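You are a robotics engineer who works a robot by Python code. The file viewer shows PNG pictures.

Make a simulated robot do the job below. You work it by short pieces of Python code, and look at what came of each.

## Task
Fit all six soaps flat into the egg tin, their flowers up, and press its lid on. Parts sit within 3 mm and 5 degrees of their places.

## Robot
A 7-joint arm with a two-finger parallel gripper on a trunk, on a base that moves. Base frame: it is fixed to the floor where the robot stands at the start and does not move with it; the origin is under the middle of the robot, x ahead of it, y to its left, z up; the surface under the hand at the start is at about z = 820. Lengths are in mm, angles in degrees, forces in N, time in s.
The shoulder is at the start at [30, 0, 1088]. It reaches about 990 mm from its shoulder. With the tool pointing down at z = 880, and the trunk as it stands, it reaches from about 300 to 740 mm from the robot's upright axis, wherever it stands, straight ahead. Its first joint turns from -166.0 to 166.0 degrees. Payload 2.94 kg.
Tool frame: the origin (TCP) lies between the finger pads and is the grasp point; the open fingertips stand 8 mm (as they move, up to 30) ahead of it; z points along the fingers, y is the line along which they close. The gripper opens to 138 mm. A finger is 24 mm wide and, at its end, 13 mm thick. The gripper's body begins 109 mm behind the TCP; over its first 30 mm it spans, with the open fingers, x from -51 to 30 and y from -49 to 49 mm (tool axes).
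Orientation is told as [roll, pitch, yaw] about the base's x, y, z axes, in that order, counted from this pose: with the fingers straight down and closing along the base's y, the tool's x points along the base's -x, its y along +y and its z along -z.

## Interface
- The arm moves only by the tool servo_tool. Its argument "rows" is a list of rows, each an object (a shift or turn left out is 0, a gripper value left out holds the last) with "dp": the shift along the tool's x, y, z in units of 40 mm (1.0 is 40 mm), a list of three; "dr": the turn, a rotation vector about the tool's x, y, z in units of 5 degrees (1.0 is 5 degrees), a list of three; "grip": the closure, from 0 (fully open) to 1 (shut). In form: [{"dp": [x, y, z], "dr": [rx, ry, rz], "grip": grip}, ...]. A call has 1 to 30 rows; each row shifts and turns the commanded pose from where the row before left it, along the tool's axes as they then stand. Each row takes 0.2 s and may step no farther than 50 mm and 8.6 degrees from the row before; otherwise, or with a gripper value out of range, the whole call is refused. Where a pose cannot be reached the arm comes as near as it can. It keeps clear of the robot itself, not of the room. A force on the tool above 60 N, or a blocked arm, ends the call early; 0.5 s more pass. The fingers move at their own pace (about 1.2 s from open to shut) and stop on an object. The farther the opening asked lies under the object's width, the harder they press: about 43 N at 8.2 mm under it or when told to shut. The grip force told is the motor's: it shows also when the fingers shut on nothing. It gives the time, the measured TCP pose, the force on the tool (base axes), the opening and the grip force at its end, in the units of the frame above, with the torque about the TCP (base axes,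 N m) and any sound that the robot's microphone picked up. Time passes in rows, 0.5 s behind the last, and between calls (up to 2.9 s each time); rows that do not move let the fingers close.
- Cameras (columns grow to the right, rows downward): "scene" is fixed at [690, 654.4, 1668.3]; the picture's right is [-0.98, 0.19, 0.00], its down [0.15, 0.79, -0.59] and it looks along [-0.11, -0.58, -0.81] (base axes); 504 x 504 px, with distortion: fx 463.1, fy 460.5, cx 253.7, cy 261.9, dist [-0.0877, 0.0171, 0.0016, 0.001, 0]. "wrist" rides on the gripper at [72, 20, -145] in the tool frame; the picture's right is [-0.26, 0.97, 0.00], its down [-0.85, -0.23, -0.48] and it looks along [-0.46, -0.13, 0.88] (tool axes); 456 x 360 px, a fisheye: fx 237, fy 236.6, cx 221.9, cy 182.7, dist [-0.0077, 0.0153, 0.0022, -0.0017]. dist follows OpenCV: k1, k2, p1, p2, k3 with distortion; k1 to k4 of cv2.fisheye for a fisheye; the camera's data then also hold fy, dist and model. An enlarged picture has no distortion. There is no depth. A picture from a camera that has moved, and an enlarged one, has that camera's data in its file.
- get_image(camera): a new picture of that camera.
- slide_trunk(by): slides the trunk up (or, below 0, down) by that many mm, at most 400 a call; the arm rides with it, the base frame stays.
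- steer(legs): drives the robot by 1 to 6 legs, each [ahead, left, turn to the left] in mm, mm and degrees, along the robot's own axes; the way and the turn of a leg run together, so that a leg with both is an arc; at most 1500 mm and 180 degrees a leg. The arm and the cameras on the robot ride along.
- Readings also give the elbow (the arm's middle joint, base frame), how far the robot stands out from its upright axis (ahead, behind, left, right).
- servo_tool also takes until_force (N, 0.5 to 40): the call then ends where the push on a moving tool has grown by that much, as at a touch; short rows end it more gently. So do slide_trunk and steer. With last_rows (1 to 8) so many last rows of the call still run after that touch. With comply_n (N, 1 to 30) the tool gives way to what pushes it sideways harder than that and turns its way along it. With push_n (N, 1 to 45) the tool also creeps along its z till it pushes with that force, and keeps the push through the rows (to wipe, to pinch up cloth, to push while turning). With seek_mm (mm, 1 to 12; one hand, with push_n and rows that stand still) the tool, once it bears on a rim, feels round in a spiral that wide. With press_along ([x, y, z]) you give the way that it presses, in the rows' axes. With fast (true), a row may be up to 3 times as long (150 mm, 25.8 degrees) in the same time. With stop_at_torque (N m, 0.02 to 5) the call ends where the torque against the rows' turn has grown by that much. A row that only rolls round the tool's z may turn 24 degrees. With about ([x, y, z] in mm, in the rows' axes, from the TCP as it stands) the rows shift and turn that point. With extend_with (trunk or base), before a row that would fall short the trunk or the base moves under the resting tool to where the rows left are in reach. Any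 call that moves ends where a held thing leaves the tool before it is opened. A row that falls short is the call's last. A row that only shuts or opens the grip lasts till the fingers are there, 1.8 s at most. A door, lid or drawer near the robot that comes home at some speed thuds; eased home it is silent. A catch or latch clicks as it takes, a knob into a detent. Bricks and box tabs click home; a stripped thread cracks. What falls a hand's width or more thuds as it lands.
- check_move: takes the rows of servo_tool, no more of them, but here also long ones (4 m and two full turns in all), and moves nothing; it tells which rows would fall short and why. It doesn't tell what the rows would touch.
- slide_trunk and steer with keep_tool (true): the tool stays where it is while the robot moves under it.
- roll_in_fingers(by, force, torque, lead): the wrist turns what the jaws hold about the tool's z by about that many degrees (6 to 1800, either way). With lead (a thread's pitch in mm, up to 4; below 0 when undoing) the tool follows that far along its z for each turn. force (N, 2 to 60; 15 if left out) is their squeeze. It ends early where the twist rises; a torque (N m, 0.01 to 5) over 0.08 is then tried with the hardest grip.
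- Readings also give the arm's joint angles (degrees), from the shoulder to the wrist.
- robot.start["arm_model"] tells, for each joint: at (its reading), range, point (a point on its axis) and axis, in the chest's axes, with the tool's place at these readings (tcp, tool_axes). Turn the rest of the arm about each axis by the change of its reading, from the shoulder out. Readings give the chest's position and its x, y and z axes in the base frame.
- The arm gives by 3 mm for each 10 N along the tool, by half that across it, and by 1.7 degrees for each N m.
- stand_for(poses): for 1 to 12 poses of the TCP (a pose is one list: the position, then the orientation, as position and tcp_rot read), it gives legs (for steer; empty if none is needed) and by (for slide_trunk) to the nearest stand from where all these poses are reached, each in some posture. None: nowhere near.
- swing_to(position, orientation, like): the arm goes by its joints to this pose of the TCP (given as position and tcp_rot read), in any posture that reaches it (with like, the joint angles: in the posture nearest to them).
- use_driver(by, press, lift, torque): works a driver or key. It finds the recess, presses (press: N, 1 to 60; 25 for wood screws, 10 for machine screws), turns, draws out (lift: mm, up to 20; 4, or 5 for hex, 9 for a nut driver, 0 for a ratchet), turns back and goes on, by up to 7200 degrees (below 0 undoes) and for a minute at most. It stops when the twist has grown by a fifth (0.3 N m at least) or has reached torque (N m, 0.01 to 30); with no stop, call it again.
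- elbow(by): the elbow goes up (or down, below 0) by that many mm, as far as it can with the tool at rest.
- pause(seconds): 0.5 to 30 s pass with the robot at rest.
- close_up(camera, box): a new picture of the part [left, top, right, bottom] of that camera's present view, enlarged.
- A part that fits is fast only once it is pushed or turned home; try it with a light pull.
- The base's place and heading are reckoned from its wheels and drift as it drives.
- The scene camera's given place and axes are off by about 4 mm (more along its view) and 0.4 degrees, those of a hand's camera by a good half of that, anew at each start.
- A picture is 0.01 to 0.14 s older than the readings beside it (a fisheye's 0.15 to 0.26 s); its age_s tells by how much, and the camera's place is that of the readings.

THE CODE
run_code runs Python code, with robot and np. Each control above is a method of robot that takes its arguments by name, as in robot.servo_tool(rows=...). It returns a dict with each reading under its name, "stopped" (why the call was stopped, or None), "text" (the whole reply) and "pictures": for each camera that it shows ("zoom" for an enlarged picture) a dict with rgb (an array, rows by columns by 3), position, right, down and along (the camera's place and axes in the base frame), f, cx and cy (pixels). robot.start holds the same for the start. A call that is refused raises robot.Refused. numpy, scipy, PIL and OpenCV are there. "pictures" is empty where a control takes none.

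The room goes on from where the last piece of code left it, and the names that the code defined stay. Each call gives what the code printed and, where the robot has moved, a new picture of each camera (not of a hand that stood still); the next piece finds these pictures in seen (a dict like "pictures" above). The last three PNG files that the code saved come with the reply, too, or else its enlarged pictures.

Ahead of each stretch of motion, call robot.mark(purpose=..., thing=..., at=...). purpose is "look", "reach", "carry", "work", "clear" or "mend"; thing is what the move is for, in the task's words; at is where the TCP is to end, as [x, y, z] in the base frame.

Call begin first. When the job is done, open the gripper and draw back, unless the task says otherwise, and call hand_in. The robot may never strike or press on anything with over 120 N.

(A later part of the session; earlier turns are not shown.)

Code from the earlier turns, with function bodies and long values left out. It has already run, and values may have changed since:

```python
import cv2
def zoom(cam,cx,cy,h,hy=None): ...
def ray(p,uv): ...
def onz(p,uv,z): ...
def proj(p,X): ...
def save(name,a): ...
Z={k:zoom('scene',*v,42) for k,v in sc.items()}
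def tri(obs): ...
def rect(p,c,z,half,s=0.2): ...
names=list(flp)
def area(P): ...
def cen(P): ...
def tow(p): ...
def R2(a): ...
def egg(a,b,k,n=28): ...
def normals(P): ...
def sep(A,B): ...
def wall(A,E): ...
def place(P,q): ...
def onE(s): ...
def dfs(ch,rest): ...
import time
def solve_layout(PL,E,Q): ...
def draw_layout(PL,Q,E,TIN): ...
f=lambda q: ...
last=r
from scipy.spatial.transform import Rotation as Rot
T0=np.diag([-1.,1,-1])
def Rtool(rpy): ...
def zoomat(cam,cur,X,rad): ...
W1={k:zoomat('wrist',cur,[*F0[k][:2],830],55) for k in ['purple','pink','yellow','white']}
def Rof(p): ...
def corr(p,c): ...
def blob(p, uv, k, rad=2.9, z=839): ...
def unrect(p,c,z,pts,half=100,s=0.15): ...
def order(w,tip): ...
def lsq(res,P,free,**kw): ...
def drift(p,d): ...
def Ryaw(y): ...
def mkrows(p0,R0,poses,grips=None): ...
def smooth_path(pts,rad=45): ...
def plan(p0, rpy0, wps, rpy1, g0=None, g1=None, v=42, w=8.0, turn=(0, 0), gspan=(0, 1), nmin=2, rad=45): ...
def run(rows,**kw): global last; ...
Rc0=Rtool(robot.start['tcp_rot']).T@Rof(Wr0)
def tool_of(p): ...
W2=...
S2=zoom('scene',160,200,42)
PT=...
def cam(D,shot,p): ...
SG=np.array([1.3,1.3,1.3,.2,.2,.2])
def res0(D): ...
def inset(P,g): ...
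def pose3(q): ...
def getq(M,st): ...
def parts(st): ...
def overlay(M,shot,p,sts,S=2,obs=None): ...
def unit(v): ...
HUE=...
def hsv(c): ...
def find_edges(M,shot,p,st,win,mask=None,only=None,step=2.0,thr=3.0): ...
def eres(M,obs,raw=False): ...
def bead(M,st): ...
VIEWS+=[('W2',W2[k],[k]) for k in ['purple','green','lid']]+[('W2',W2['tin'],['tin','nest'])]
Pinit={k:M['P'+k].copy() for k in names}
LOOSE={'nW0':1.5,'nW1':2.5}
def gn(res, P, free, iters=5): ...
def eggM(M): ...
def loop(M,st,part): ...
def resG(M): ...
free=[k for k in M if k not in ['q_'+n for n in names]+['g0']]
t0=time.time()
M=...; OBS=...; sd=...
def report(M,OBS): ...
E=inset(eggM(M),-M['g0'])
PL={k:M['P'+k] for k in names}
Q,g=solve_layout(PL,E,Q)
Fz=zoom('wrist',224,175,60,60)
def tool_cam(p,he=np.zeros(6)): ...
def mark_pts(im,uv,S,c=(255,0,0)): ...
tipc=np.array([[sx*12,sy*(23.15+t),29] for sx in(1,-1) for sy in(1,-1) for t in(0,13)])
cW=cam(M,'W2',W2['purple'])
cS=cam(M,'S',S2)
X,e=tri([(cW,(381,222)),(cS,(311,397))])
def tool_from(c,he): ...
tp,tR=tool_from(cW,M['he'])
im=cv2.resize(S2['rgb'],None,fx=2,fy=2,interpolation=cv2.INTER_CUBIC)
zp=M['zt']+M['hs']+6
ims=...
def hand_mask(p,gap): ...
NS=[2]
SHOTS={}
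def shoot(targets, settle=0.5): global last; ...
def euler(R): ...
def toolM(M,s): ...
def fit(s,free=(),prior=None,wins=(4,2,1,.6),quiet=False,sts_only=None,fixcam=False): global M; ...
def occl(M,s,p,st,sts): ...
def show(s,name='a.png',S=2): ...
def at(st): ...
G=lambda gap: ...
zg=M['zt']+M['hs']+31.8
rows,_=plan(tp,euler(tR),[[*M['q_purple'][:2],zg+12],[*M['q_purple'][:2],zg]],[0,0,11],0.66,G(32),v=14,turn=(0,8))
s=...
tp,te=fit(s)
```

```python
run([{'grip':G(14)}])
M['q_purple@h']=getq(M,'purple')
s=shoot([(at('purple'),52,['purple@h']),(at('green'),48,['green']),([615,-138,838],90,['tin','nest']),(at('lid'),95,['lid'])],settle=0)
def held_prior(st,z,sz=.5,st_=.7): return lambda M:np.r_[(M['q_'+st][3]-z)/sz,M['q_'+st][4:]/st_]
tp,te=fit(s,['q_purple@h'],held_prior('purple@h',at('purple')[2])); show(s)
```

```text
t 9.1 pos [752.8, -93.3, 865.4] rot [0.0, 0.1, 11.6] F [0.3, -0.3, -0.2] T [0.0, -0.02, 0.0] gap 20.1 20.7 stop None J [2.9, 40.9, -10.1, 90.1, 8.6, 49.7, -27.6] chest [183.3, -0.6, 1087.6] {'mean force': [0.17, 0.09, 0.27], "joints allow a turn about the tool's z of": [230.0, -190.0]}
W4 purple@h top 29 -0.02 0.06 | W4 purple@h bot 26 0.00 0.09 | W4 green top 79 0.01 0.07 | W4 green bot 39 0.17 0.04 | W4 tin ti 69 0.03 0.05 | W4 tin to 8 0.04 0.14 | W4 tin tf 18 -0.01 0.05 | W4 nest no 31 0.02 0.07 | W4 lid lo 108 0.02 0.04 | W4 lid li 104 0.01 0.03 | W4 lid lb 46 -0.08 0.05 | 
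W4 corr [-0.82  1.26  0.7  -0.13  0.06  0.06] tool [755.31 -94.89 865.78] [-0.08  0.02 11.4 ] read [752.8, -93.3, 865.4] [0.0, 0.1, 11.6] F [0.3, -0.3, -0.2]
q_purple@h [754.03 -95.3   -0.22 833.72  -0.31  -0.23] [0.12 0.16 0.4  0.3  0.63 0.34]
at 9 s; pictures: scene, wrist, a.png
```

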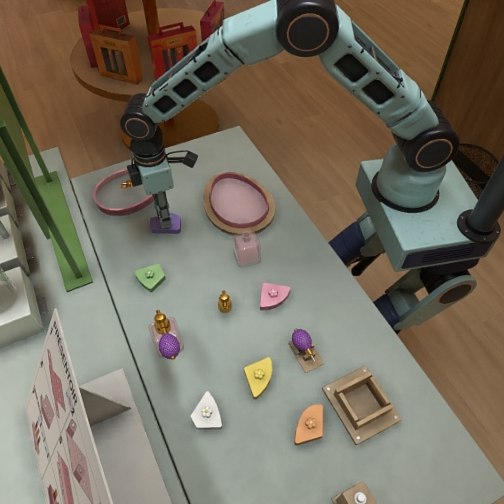

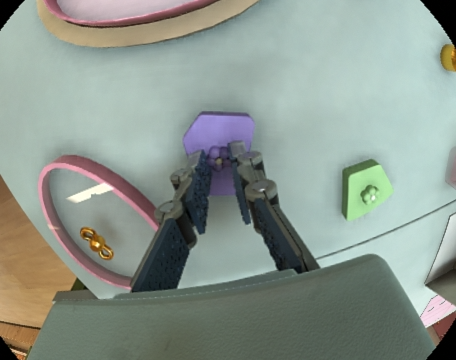

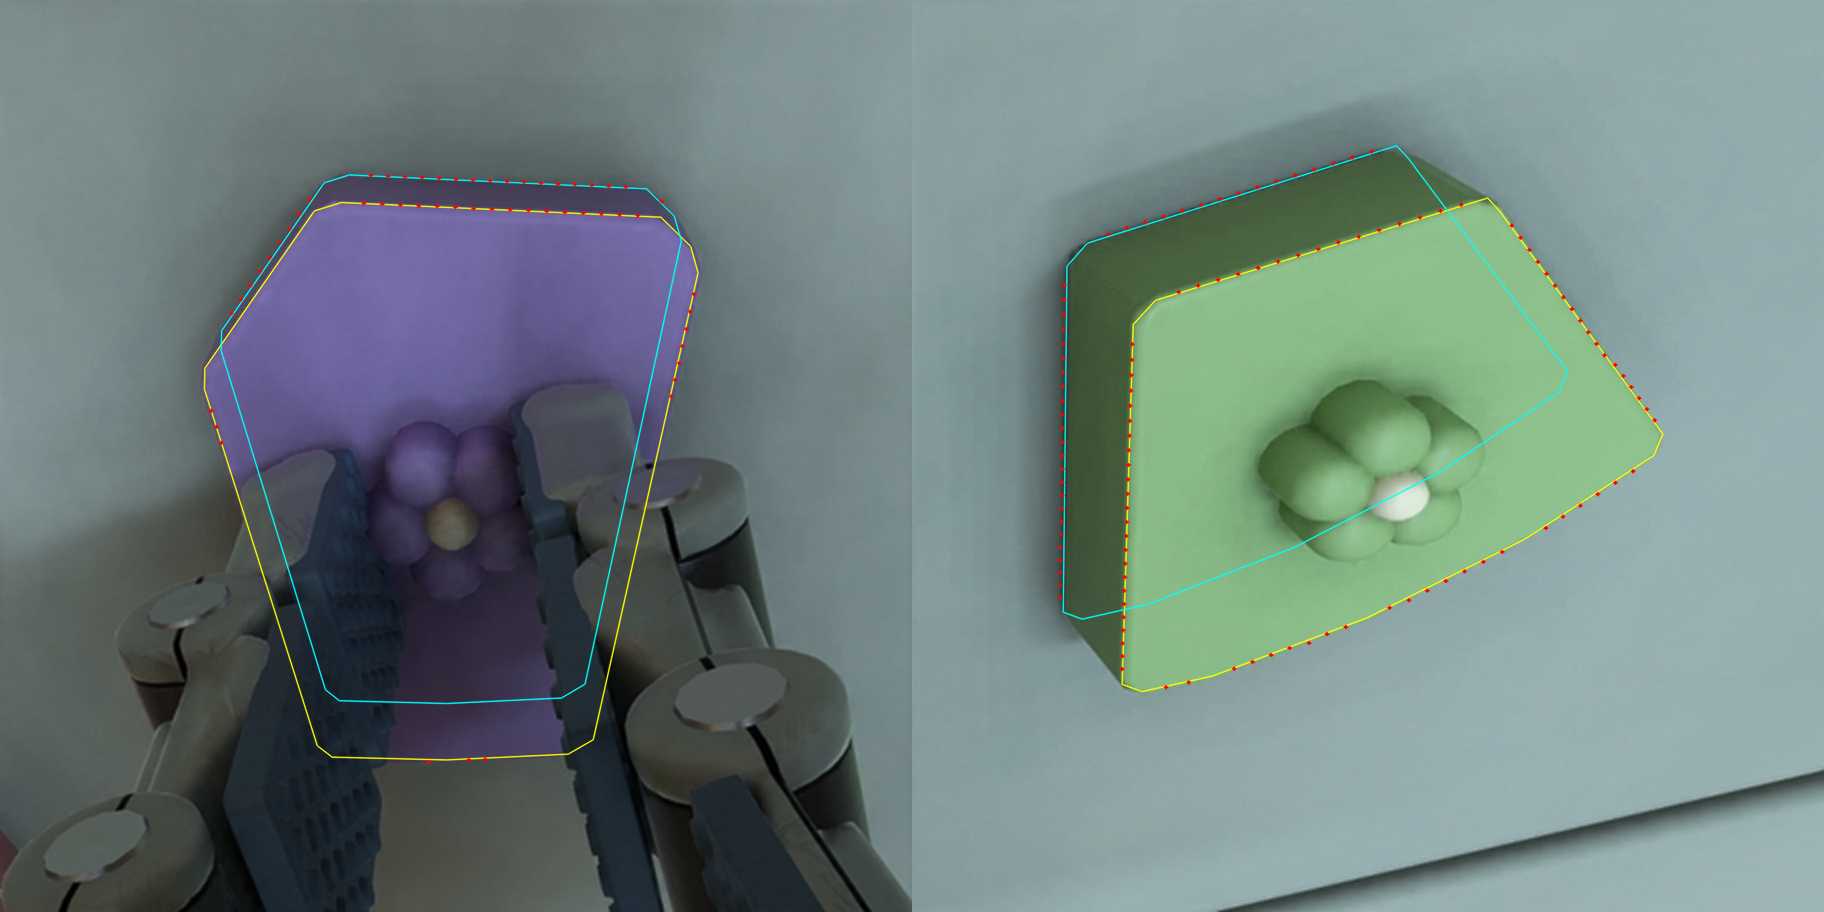

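```python
def inhand(s,st):
    tp,tR=toolM(M,s); R,t=pose3(getq(M,st)); return tR.T@R,tR.T@(t-tp)
def q_from(R,t):
    z=R[:,2]; ax=np.cross([0,0,1],z); rv=ax/max(np.linalg.norm(ax),1e-12)*np.arccos(np.clip(z[2],-1,1))
    Rz=Rot.from_rotvec(rv).as_matrix().T@R
    return np.array([t[0],t[1],np.degrees(np.arctan2(Rz[1,0],Rz[0,0])),t[2],*np.degrees(rv[:2])])
wrap=lambda a:(a+180)%360-180
def target(k): return np.r_[place(Q[k][None,:2],M['q_tin'])[0],wrap(Q[k][2]+M['q_tin'][2])]
def tool_for(q,IH):
    R,t=pose3(q); tR=R@IH[0].T; return t-tR@IH[1],euler(tR)
M['q_purple@h'][4:]=0
IH=inhand(s,'purple@h'); print(IH[1])
ZH=M['zr']+M['hs']+4
tg,eg=tool_for(np.r_[target('purple'),ZH,0,0],IH); print(tg,eg)
p0=(tp+np.r_[M['q_purple'][:2],zg])/2; e0=(te+[0,0,11])/2
rows,_=plan(p0,e0,[[p0[0],p0[1],tg[2]+22],[tg[0],tg[1],tg[2]+22],tg],eg,v=30,turn=(20,10),rad=30)
robot.mark(purpose='carry',thing='purple soap',at=[float(tg[0]),float(tg[1]),float(tg[2]-20.5)])
run(rows)
def hover_fit(k,placed,quiet=False,settle=.5,free_placed=False):
    st=k+'@h'; c=np.r_[target(k)[:2],850]; pl=[n+'@t' for n in placed]
    s=shoot([(c,55,[st,'tin','nest']+pl),(at('tin'),112,['tin','nest',st]+pl)],settle)
    tp,tR=toolM(M,s); M['q_'+st]=q_from(tR@IH[0],tp+tR@IH[1])
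    fit(s,wins=(5,3,1.6),quiet=True,sts_only=['nest'])
    tp,tR=toolM(M,s); q0=q_from(tR@IH[0],tp+tR@IH[1]); M['q_'+st]=q0.copy()
    def pr(M):
        tp,tR=toolM(M,s); q=q_from(tR@IH[0],tp+tR@IH[1]); return (M['q_'+st][3:]-q[3:])/[.3,.7,.7]
    tp,te=fit(s,['q_'+st],pr,wins=(1.6,1,.6),quiet=quiet); show(s)
    q=M['q_'+st]; err=q[:3]-target(k); err[2]=wrap(err[2])
    print('err',err,'bottom over rim',q[3]-M['hs']-M['zr'],'tilt',q[4:],'inhand',inhand(s,st)[1],'wall gap',wall(place(M['P'+k],q[:3]),place(E,M['q_tin'])).min().round(2),{n:sep(place(M['P'+k],q[:3]),place(M['P'+n],M['q_'+n+'@t'][:3])).round(2) for n in placed})
    return s,tp,te
s,tp,te=hover_fit('purple',[])
```

```text
[ 1.33 -0.11 32.07]
[ 600.77 -133.54  894.18] [-0.08  0.02 16.84]
t 11.5 pos [598.8, -132.0, 892.1] rot [0.2, -0.1, 17.2] F [-0.2, -0.8, -1.1] T [-0.01, -0.01, 0.02] gap 20.1 21.3 stop None J [9.9, 21.1, -10.7, 119.6, 6.2, 39.9, -41.6] chest [183.3, -0.6, 1087.6] {"joints allow a turn about the tool's z of": [260.0, -190.0]}
W5 purple@h top 27 0.05 0.08 | W5 purple@h bot 10 -0.00 0.04 | W5 tin ti 4 -0.05 0.08 | W5 tin to 4 0.01 0.11 | W5 tin tf 8 -0.09 0.06 | W5 nest no 6 0.13 0.01 | W5 tin ti 86 0.03 0.12 | W5 tin to 107 -0.09 0.22 | W5 tin tf 133 0.05 0.19 | W5 nest no 189 0.02 0.06 | W5 purple@h top 29 0.01 0.17 | W5 purple@h bot 15 -0.56 0.34 | 
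W5 corr [ 0.7   0.07 -0.16 -0.33 -0.06  0.11] tool [ 601.61 -133.83  892.7 ] [ 0.03 -0.11 16.77] read [598.8, -132.0, 892.0] [0.2, -0.1, 17.2] F [0.0, -0.7, -0.5]
q_purple@h [ 600.41 -133.99    5.39  860.71    0.21   -0.48] [0.16 0.21 0.43 0.26 0.66 0.34]
err [0.88 0.08 0.18] bottom over rim 2.597846436872942 tilt [ 0.21 -0.48] inhand [ 1.25  0.18 31.99] wall gap 0.36 {}
at 12 s; pictures: scene, wrist, a.png
```

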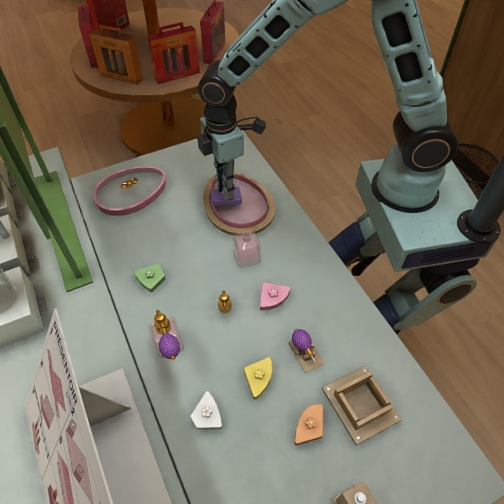

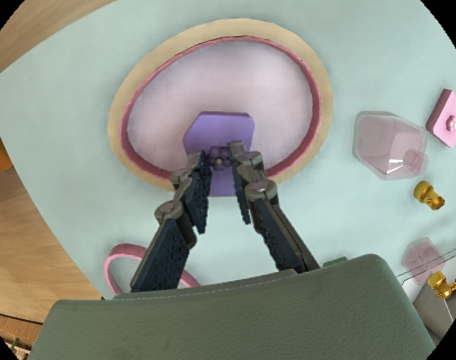

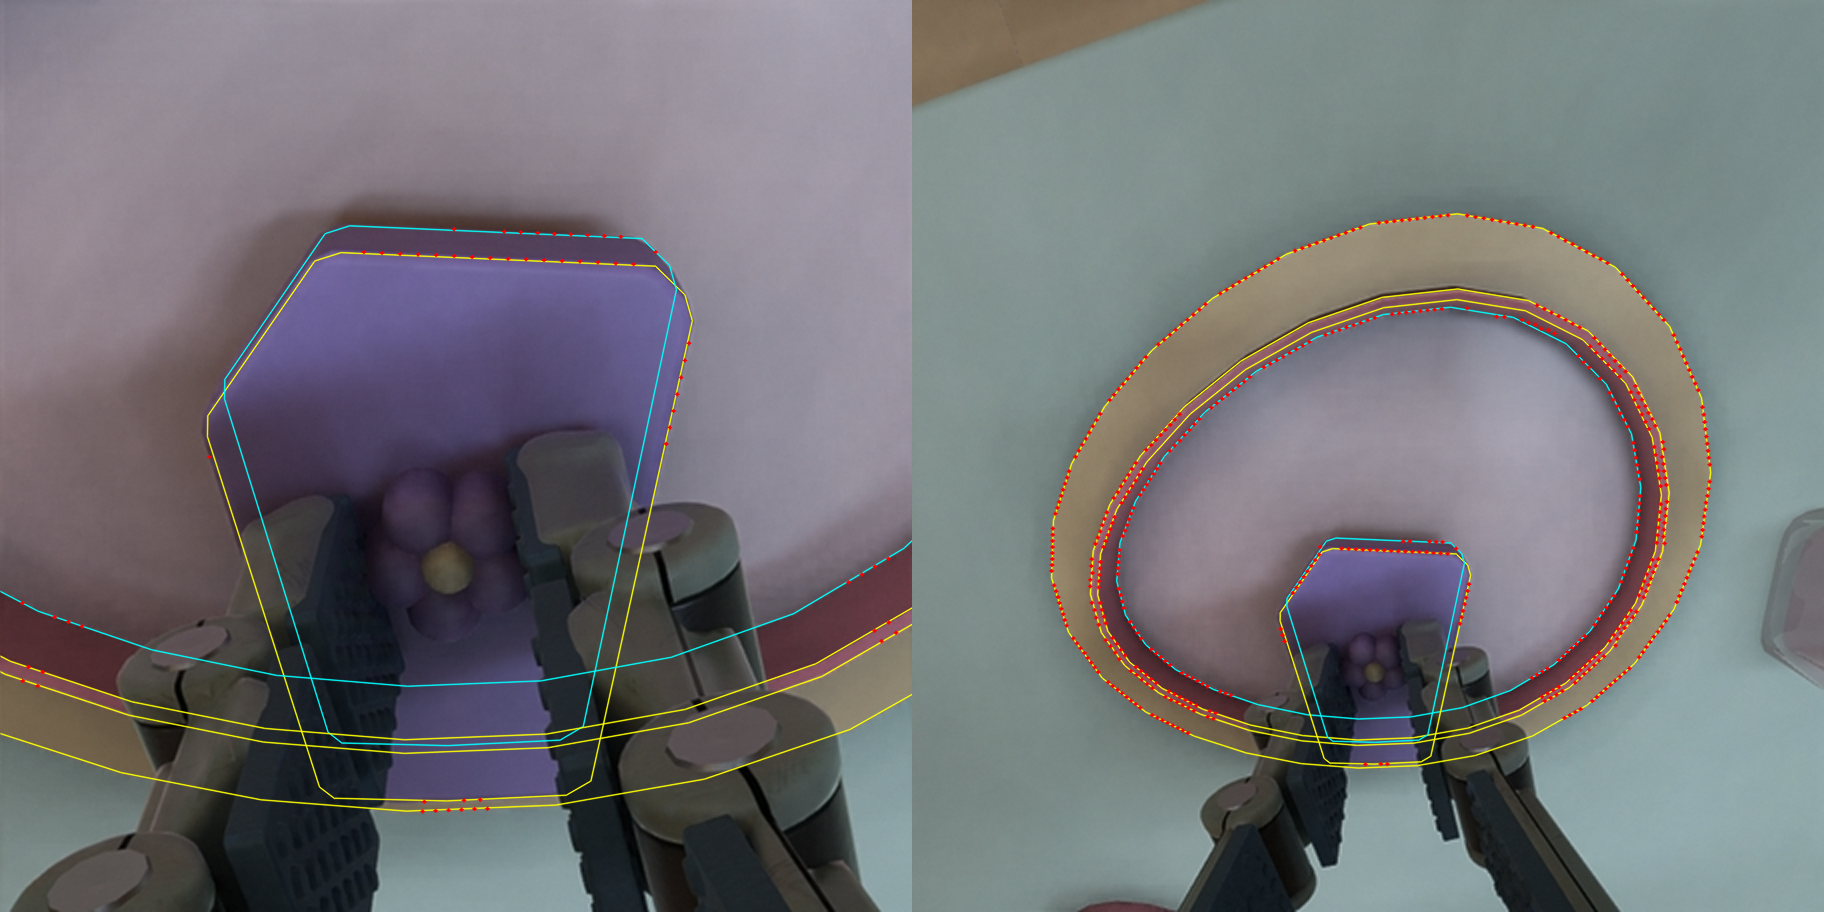

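```python
HUE['purple']=(235,325)
def descend(tp,te,d,dyaw,dz,first=1.5,step=4.5,uf=4,dtilt=(0,0)):
    e1=te+[dtilt[0],dtilt[1],dyaw]; p1=tp+[d[0],d[1],-min(first,dz)]; poses=[(p1,Rtool(e1))]
    n=int(np.ceil((dz-first)/step)) if dz>first else 0
    for i in range(n): poses.append((p1-[0,0,(dz-first)*(i+1)/n],Rtool(e1)))
    return run(mkrows(tp,Rtool(te),poses),until_force=uf)
descend(tp,te,[-0.9,0.1],-0.1,17.5)
s,tp,te=hover_fit('purple',[])
```

```text
t 13.5 pos [599.0, -132.8, 874.7] rot [-0.1, -0.2, 17.0] F [0.3, 0.6, -0.6] T [0.0, -0.04, 0.04] gap 20.1 21.0 stop None J [10.5, 23.0, -10.2, 120.6, 6.9, 36.7, -42.3] chest [183.3, -0.6, 1087.6] {"joints allow a turn about the tool's z of": [260.0, -190.0]}
W6 purple@h top 29 0.07 0.06 | W6 purple@h bot 26 -0.03 0.10 | W6 tin ti 8 -0.06 0.03 | W6 tin to 7 -0.02 0.03 | W6 tin tf 8 -0.08 0.03 | W6 nest no 6 0.13 0.02 | W6 tin ti 84 0.03 0.12 | W6 tin to 109 -0.07 0.18 | W6 tin tf 128 0.03 0.16 | W6 nest no 193 0.03 0.06 | W6 purple@h top 29 0.05 0.15 | W6 purple@h bot 26 0.05 0.48 | 
W6 corr [ 0.88  0.36  0.69 -0.31 -0.06  0.09] tool [ 601.15 -133.99  874.66] [-0.2  -0.49 16.79] read [599.0, -132.7, 874.8] [-0.1, -0.3, 17.0] F [-0.8, -0.2, -0.5]
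q_purple@h [ 600.11 -134.46    5.02  842.85   -0.33   -0.43] [0.12 0.17 0.37 0.23 0.62 0.34]
err [ 0.58 -0.4  -0.2 ] bottom over rim -15.254374281048285 tilt [-0.33 -0.43] inhand [ 1.4  -0.04 31.79] wall gap 0.71 {}
at 14 s; pictures: scene, wrist, a.png
```

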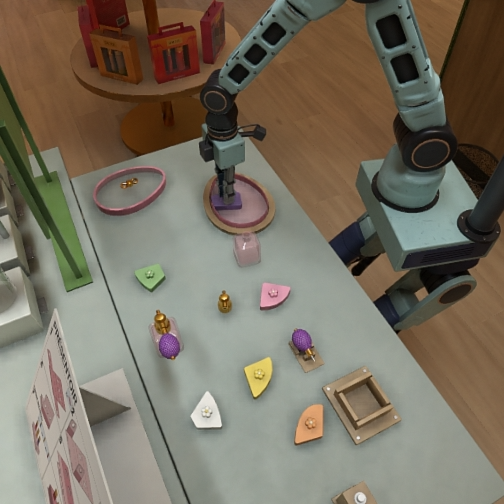

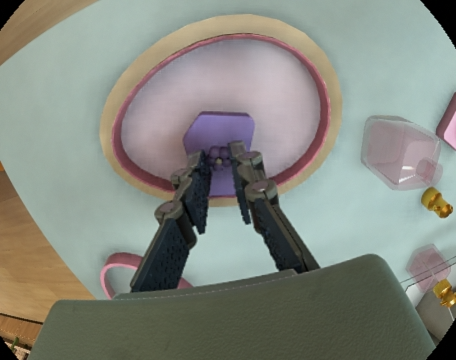

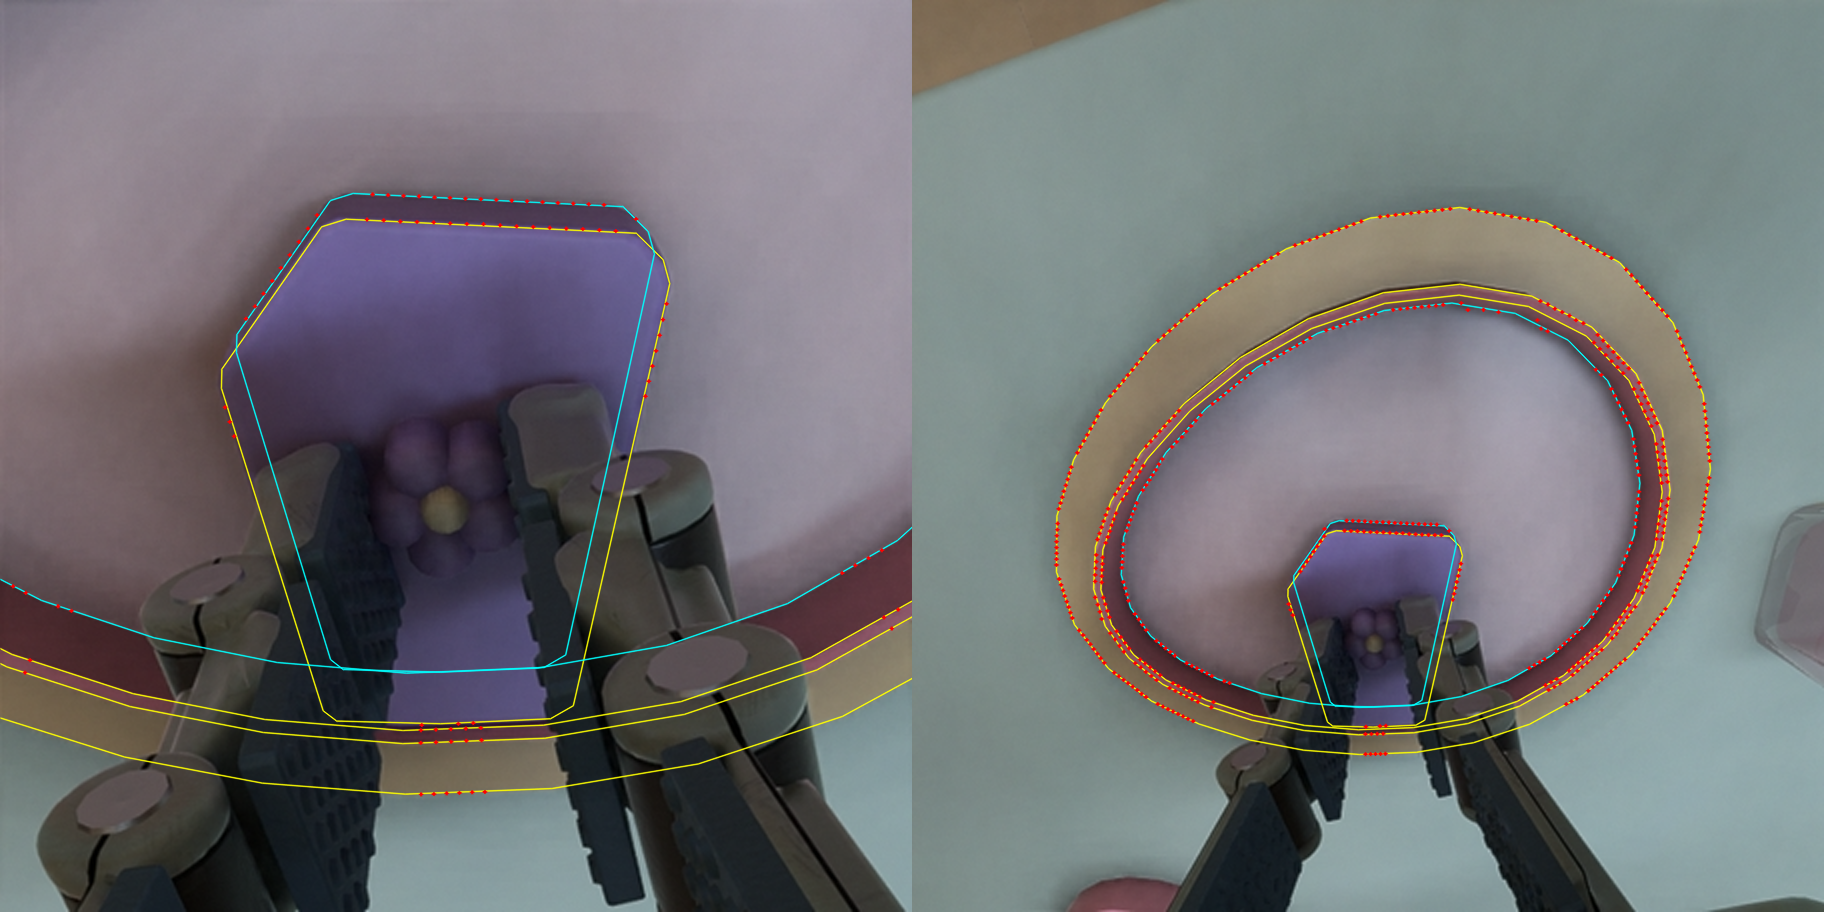

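```python
descend(tp,te,[-0.1,0.4],0.1,1.8,first=0.6)
robot.mark(purpose='clear',thing='purple soap',at=[601,-134,915])
run([{'grip':G(30)}])
def placed_fit(k,placed,quiet=False):
    st=k+'@t'; M['q_'+st]=M['q_'+k+'@h'][:3].copy(); pl=[n+'@t' for n in placed]+[st]
    s=shoot([(at(st),55,['tin','nest']+pl),(at('tin'),108,['tin','nest']+pl)]+[(at(n+'@t'),48,['tin','nest']+pl) for n in placed],0)
    fit(s,wins=(5,3,1.6),quiet=True,sts_only=['nest'])
    q0={n:M['q_'+n].copy() for n in pl+['tin']}
    pr=lambda M:np.concatenate([(M['q_'+n]-q0[n])/1. for n in q0])
    tp,te=fit(s,['q_'+n for n in q0],pr,wins=(1,.6,.5),quiet=quiet); show(s)
    for n in placed+[k]:
        e=M['q_'+n+'@t']-target(n); e[2]=wrap(e[2]); print(n,'err',e,'wall',wall(place(M['P'+n],M['q_'+n+'@t']),place(E,M['q_tin'])).min().round(2))
    return s,tp,te
s,tp,te=placed_fit('purple',[])
```

```text
t 14.9 pos [598.5, -132.6, 874.2] rot [-0.1, -0.3, 17.0] F [-0.1, 0.1, 0.0] T [0.01, 0.01, -0.03] gap 20.1 21.2 stop None J [10.5, 23.0, -10.1, 120.8, 6.9, 36.4, -42.3] chest [183.3, -0.6, 1087.6] {"joints allow a turn about the tool's z of": [260.0, -190.0]}
t 15.5 pos [598.6, -132.7, 874.2] rot [-0.1, -0.3, 17.0] F [0.4, -0.5, 0.3] T [-0.01, -0.01, 0.0] gap 30.2 0.0 stop None J [10.5, 23.0, -10.1, 120.8, 6.9, 36.5, -42.3] chest [183.3, -0.6, 1087.6] {'mean force': [0.14, -0.07, -0.25], "joints allow a turn about the tool's z of": [260.0, -190.0]}
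W7 tin ti 10 -0.01 0.01 | W7 tin to 10 -0.02 0.02 | W7 nest no 12 0.14 0.04 | W7 purple@t top 34 0.11 0.11 | W7 purple@t bot 26 0.07 0.09 | W7 tin ti 90 0.04 0.13 | W7 tin to 111 -0.09 0.21 | W7 tin tf 125 0.03 0.11 | W7 nest no 195 0.00 0.05 | W7 purple@t top 33 0.09 0.20 | W7 purple@t bot 26 0.13 0.50 | 
W7 corr [-0.17  2.1   0.98  0.14  0.2   0.04] tool [ 601.26 -134.27  874.12] [ 0.11 -0.09 16.96] read [598.6, -132.7, 874.2] [-0.1, -0.3, 17.0] F [0.4, -0.5, 0.3]
q_purple@t [ 599.71 -133.21    5.3 ] [0.11 0.19 0.33]
q_tin [ 575.76 -136.24  -74.6 ] [0.08 0.08 0.12]
purple err [-0.02  0.91 -0.01] wall 1.08
at 16 s; pictures: scene, wrist, a.png
```

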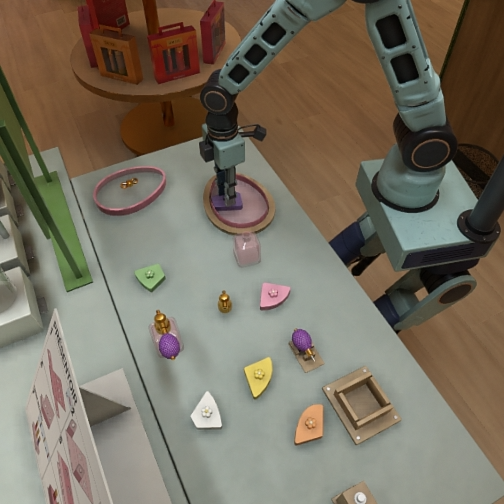

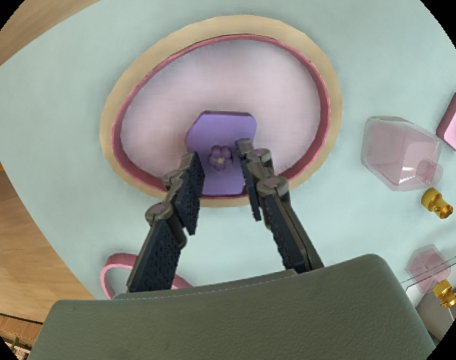

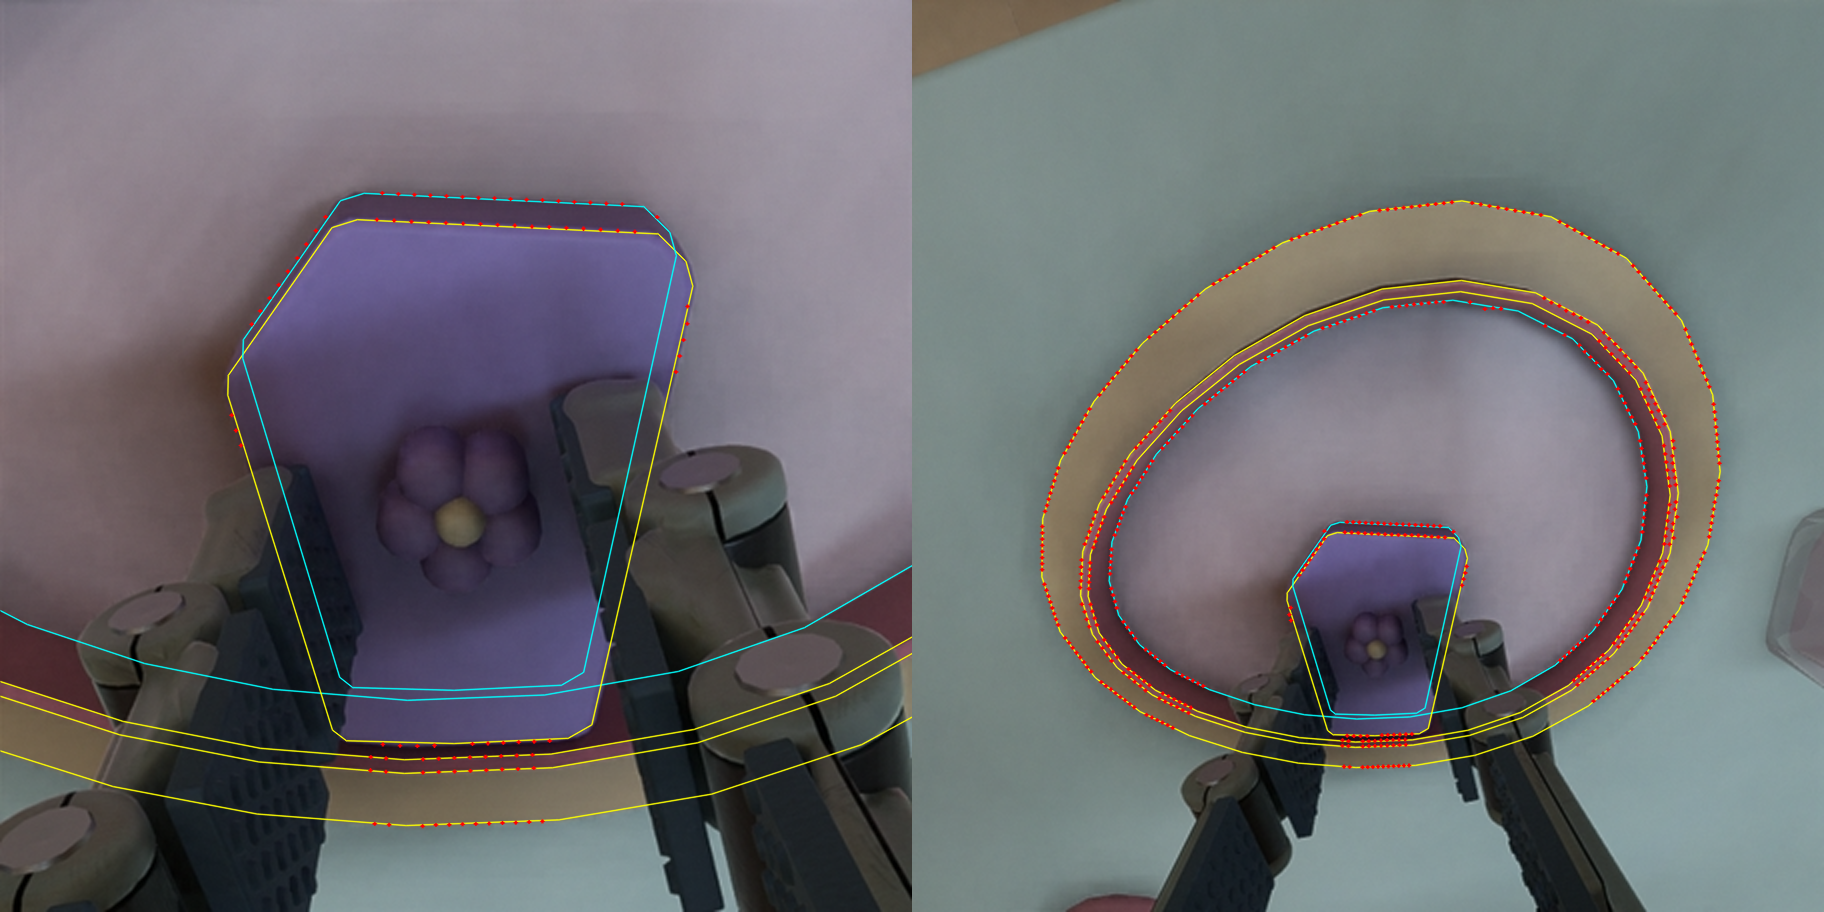

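```python
cur=SHOTS['W7']['full']
SHOTS['W7']['V']+=[('W7',zoomat('wrist',cur,at('pink'),50),['pink']),('W7',zoomat('wrist',cur,at('lid'),100),['lid'])]
St1=zoom('scene',239,202,42)
USE=['W3','W5','W7']
def gather(win):
    O=[o for s,p,sts in VIEWS for st in sts for o in find_edges(M,s,p,st,win,step=3)]
    for s in USE:
        S=SHOTS[s]
        for _,p,sts in S['V']:
            mk=hand_mask(p,S['gap'])
            for st in sts:
                if '@h' not in st: O+=find_edges(M,s,p,st,win,mask=mk|occl(M,s,p,st,sts),step=3)
    return O
def resG(M):
    o=[M['cS']/[4,4,6,.4,.4,.4],[(M['rf']-.5)/.3],M['de'].ravel()/.5]
    o+=[M['n'+k]/SG/LOOSE.get('n'+k,1) for k in ['W0','W1','W2']+USE]
    o+=[(M['P'+k]-Pinit[k]).ravel()/.7 for k in names]
    for s,p,uv,k in PT:
        if k!='knob': o.append((proj(cam(M,s,p),bead(M,k))[0]-uv)/.7)
    return np.concatenate(o),np.concatenate([x/ob['sig'] for x,ob in zip(eres(M,OBS,True),OBS)])
base_free=['cS','nW0','nW1','nW2','egg','tw','lw','lwi','ht','hl','hs','hb','rf','nw','zr','zn','zt','q_tin','q_nest','q_lid','de']+['P'+k for k in names]+['q_'+k for k in names]
OBS=gather(.6)
M,sd,r=gn(resG,M,base_free+['n'+s for s in USE]+['q_purple@t'],2)
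for k in M:
    if k[0]!='P' and k!='de': print(k,np.round(M[k],2).tolist())
report(M,[o for o in OBS if o['shot'] in USE])
E=inset(eggM(M),-M['g0']); PL={k:M['P'+k] for k in names}
Q,g=solve_layout(PL,E,Q); print(g,{k:target(k) for k in names}); QN={k:Q[k].copy() for k in names}
save('a.png',overlay(M,'S',St1,['purple@t'],2))
```

```text
cS [3.94, -2.28, 9.05, -0.09, 0.04, -0.14]
he [0.39, 0.7, 0.26, -0.14, 0.13, 0.17]
nW0 [0.33, -0.03, 0.06, 0.02, 0.01, -0.02]
nW1 [-1.22, -4.78, -0.19, -0.15, 0.05, 0.02]
nW2 [-0.01, -0.18, 0.0, -0.1, 0.09, 0.11]
egg [87.83, 62.02, 0.17]
g0 1.5
tw 2.19
lw 5.74
lwi 0.41
ht 16.34
hl 19.97
hs 15.04
hb 9.22
rf 0.01
nw 19.72
zr 843.95
zn 831.69
zt 819.56
q_tin [574.92, -136.02, -74.66]
q_nest [574.86, -135.97, -74.61]
q_lid [832.41, -228.85, 203.4]
q_purple [752.26, -94.36, 0.33]
q_green [798.14, 51.88, 0.04]
q_pink [546.08, 148.96, -0.28]
q_yellow [610.1, 320.26, -0.0]
q_white [716.63, 373.6, -0.25]
q_orange [538.61, 427.99, -0.06]
nW3 [-1.04, 0.25, -0.15, -0.12, 0.08, 0.04]
q_purple@h [600.11, -134.46, 5.02, 842.85, -0.33, -0.43]
nW4 [-0.82, 1.26, 0.7, -0.13, 0.06, 0.06]
nW5 [0.57, 0.41, -0.23, -0.15, 0.02, 0.06]
nW6 [0.88, 0.36, 0.69, -0.31, -0.06, 0.09]
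q_purple@t [598.69, -132.65, 5.61]
nW7 [0.65, 0.91, 0.5, -0.07, 0.06, 0.03]
W3 purple top 21 0.04 0.09 | W3 purple bot 17 -0.01 0.04 | W3 green top 53 0.00 0.07 | W3 green bot 26 0.13 0.03 | W3 tin ti 43 0.01 0.37 | W3 tin to 5 0.05 0.07 | W3 tin tf 12 -0.07 0.11 | W3 nest no 19 0.01 0.04 | W3 lid lo 68 0.02 0.03 | W3 lid li 62 -0.01 0.03 | W3 lid lb 27 -0.06 0.06 | W5 tin ti 3 -0.11 0.05 | W5 tin to 2 0.06 0.13 | W5 tin tf 6 -0.04 0.06 | W5 nest no 4 0.05 0.01 | W5 tin ti 56 0.02 0.12 | W5 tin to 65 -0.05 0.21 | W5 tin tf 84 0.04 0.16 | W5 nest no 122 0.01 0.06 | W7 tin ti 6 -0.02 0.01 | W7 tin to 6 0.02 0.02 | W7 nest no 8 0.09 0.02 | W7 purple@t top 22 0.08 0.08 | W7 purple@t bot 17 -0.01 0.15 | W7 tin ti 58 0.04 0.12 | W7 tin to 67 -0.04 0.21 | W7 tin tf 81 0.05 0.12 | W7 nest no 125 0.00 0.06 | W7 purple@t top 22 0.02 0.18 | W7 purple@t bot 17 0.08 0.44 | W7 pink top 29 -0.02 0.12 | W7 pink bot 10 -0.01 0.01 | 
1.2223029208887803 {'purple': array([ 598.69, -133.86,    5.19]), 'green': array([ 535.02, -132.42,  162.4 ]), 'pink': array([544.61, -82.08,  14.95]), 'yellow': array([ 597.2 ,  -84.78, -105.59]), 'white': array([ 559.08, -181.34,   33.62]), 'orange': array([ 605.44, -186.29,    9.27])}
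at 16 s; pictures: a.png
```

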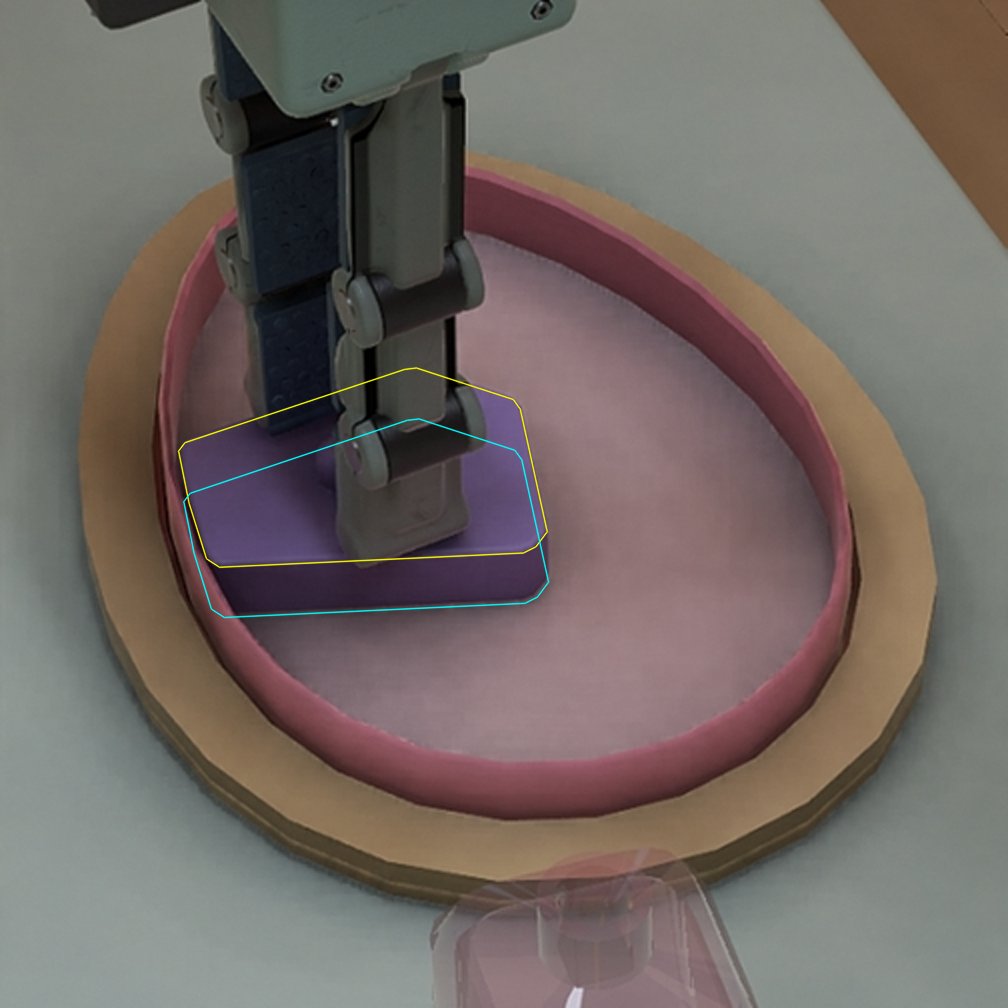

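```python
def reach(k,yaw,tp,te,zc,via=(),g0=G(30),above=7):
    q=M['q_'+k]; zg=M['zt']+M['hs']+31.6
    rows,_=plan(tp,te,[[tp[0],tp[1],zc]]+[[*v,zc] for v in via]+[[q[0],q[1],zc],[q[0],q[1],zg+above]],[0,0,yaw],g0,G(36),v=46,w=8.4,turn=(22,20),gspan=(.2,.7),rad=55)
    c=robot.check_move(rows=rows)['text']; print(len(rows),c); assert c.startswith('every row')
    robot.mark(purpose='reach',thing=k+' soap',at=[float(q[0]),float(q[1]),float(zg)])
    run(rows)
def visible(cur,X,m=12):
    uv=proj(cur,X)[0]; return (X-cur['position'])@cur['along']>0.35*np.linalg.norm(X-cur['position']) and m<uv[0]<456-m and m<uv[1]<275
def pick_fit(k,held=False,settle=.5):
    global last
    if settle: last=robot.pause(seconds=settle)
    cur=robot.get_image(camera='wrist')['pictures']['wrist']
    st=k+'@h' if held else k
    if held: M['q_'+st]=getq(M,k)
    T=[(at(k),52,[st])]+[(at(n),50,[n]) for n in names if n!=k and n not in DONE and visible(cur,at(n))]
    if visible(cur,at('tin'),0): T.append((at('tin'),105,['tin','nest']+[n+'@t' for n in DONE]))
    if visible(cur,at('lid'),0): T.append((at('lid'),100,['lid']))
    s=shoot(T,0)
    if held: tp,te=fit(s,['q_'+st],lambda M:np.r_[(M['q_'+st]-getq(M,k))/[1.5,1.5,4,.2,.3,.3]])
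    else: tp,te=fit(s)
    show(s); print('aim',M['q_'+k],M['zt']+M['hs']+31.6,'inhand',inhand(s,st)[1]); return s,tp,te
DONE=['purple']
tp,tR=toolM(M,'W7'); te=euler(tR); print(tp,te)
reach('yellow',120,tp,te,975)
s,tp,te=pick_fit('yellow')
save('b.png',rect(cam(M,s,SHOTS[s]['V'][0][1]),M['q_yellow'],M['zt']+M['hs']+6.6,20,.05))
```

```text
[ 600.48 -133.9   874.24] [-0.07 -0.25 16.9 ]
16 every row is in reach
t 19.3 pos [606.1, 323.0, 872.0] rot [0.2, 0.0, 120.2] F [-0.2, 1.0, 1.0] T [0.01, 0.01, -0.02] gap 36.1 0.1 stop None J [-26.0, 36.1, 17.9, 99.3, -14.5, 47.0, -69.5] chest [183.4, -0.6, 1088.1] {"joints allow a turn about the tool's z of": [300.0, -140.0]}
W8 yellow top 50 0.08 0.05 | W8 yellow bot 23 -0.10 0.03 | W8 white top 78 0.02 0.11 | W8 white bot 26 -0.31 0.19 | W8 orange top 10 0.27 0.08 | W8 orange bot 8 -0.12 0.06 | 
W8 corr [-0.54 -4.63 -2.9  -0.04  0.1   0.03] tool [608.19 318.01 873.16] [  0.17   0.19 119.94] read [605.9, 322.9, 872.4] [0.1, 0.1, 120.0] F [0.1, -0.2, -0.7]
aim [610.1  320.26  -0.  ] 866.2054000924345 inhand [-1.13 -2.89 38.55]
at 20 s; pictures: scene, wrist, a.png, b.png
```

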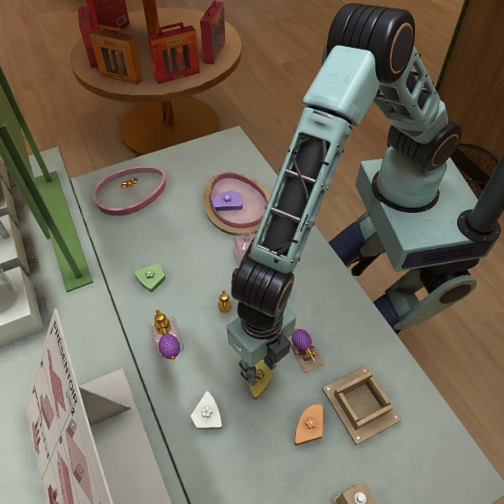

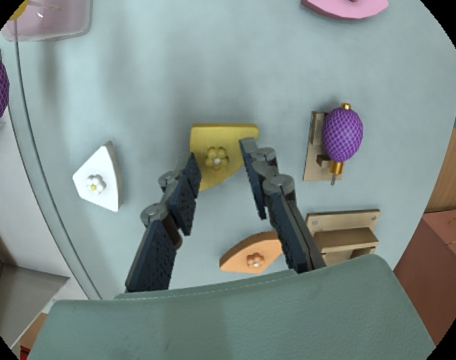

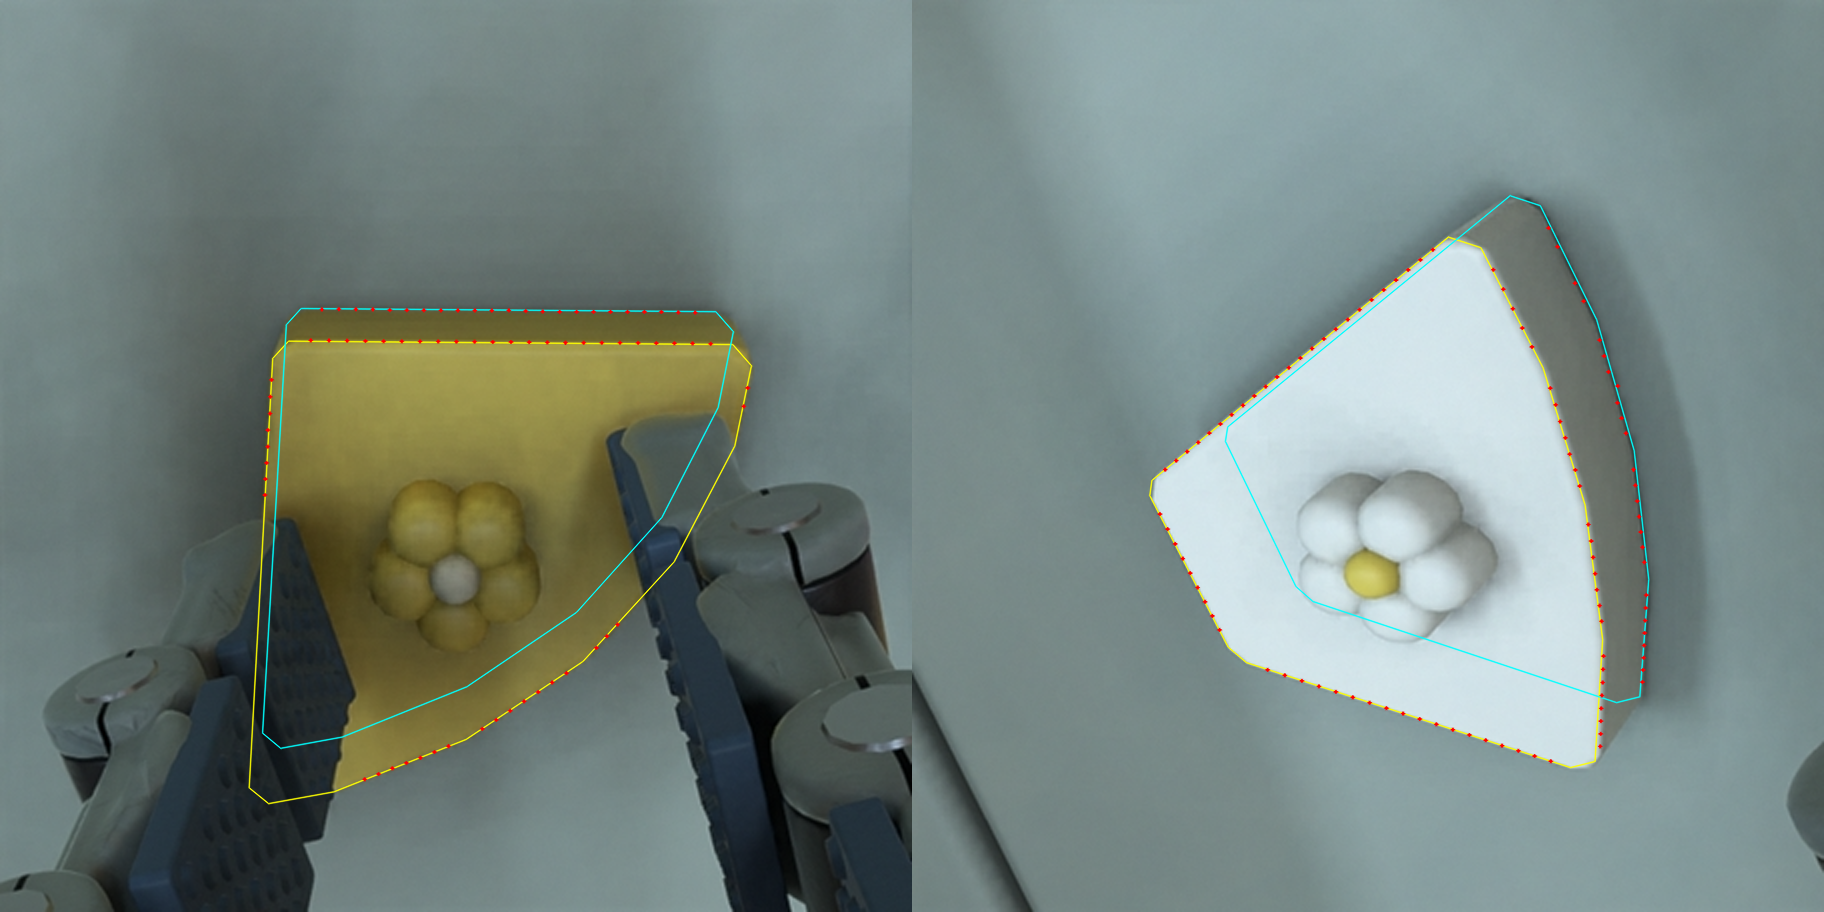

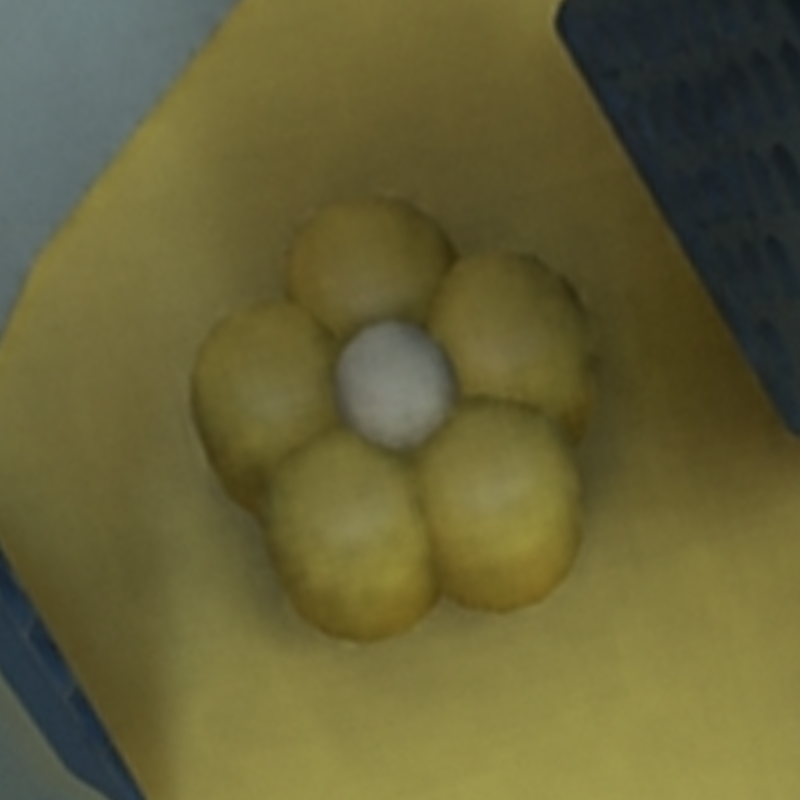

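```python
def grasp(k,yaw,tp,te,dz=31.6):
    zg=M['zt']+M['hs']+dz; q=M['q_'+k]; R=Ryaw(yaw)
    poses=[(np.array([q[0],q[1],(tp[2]+zg)/2]),R),(np.array([q[0],q[1],zg]),R)]
    rows=mkrows(tp,Rtool(te),poses,[G(33),G(30)])+[{'grip':G(30)},{'grip':G(14)}]
    run(rows)
grasp('yellow',119.5,tp,te)
s,tp,te=pick_fit('yellow',held=True,settle=0)
```

```text
t 21.0 pos [607.5, 325.1, 865.8] rot [-0.1, -0.3, 119.6] F [0.1, -0.2, -1.2] T [0.02, -0.02, -0.04] gap 19.5 21.2 stop None J [-25.9, 37.0, 17.7, 99.2, -14.4, 45.9, -69.2] chest [183.3, -0.6, 1088.1] {'mean force': [0.06, -0.27, 0.37], "joints allow a turn about the tool's z of": [300.0, -140.0]}
W9 yellow@h top 35 0.01 0.11 | W9 white top 78 0.03 0.10 | W9 white bot 27 -0.29 0.18 | W9 orange bot 3 0.08 0.02 | 
W9 corr [-1.66 -3.66 -2.73  0.12 -0.04  0.3 ] tool [610.52 320.26 866.3 ] [ -0.03  -0.04 119.24] read [607.5, 325.1, 865.8] [-0.1, -0.3, 119.6] F [0.1, -0.2, -1.2]
q_yellow@h [610.9  317.2   -0.42 834.62   0.01  -0.  ] [0.22 0.28 0.39 0.2  0.3  0.3 ]
aim [610.1  320.26  -0.  ] 866.2054000924345 inhand [ 2.88  1.17 31.68]
at 21 s; pictures: scene, wrist, a.png
```

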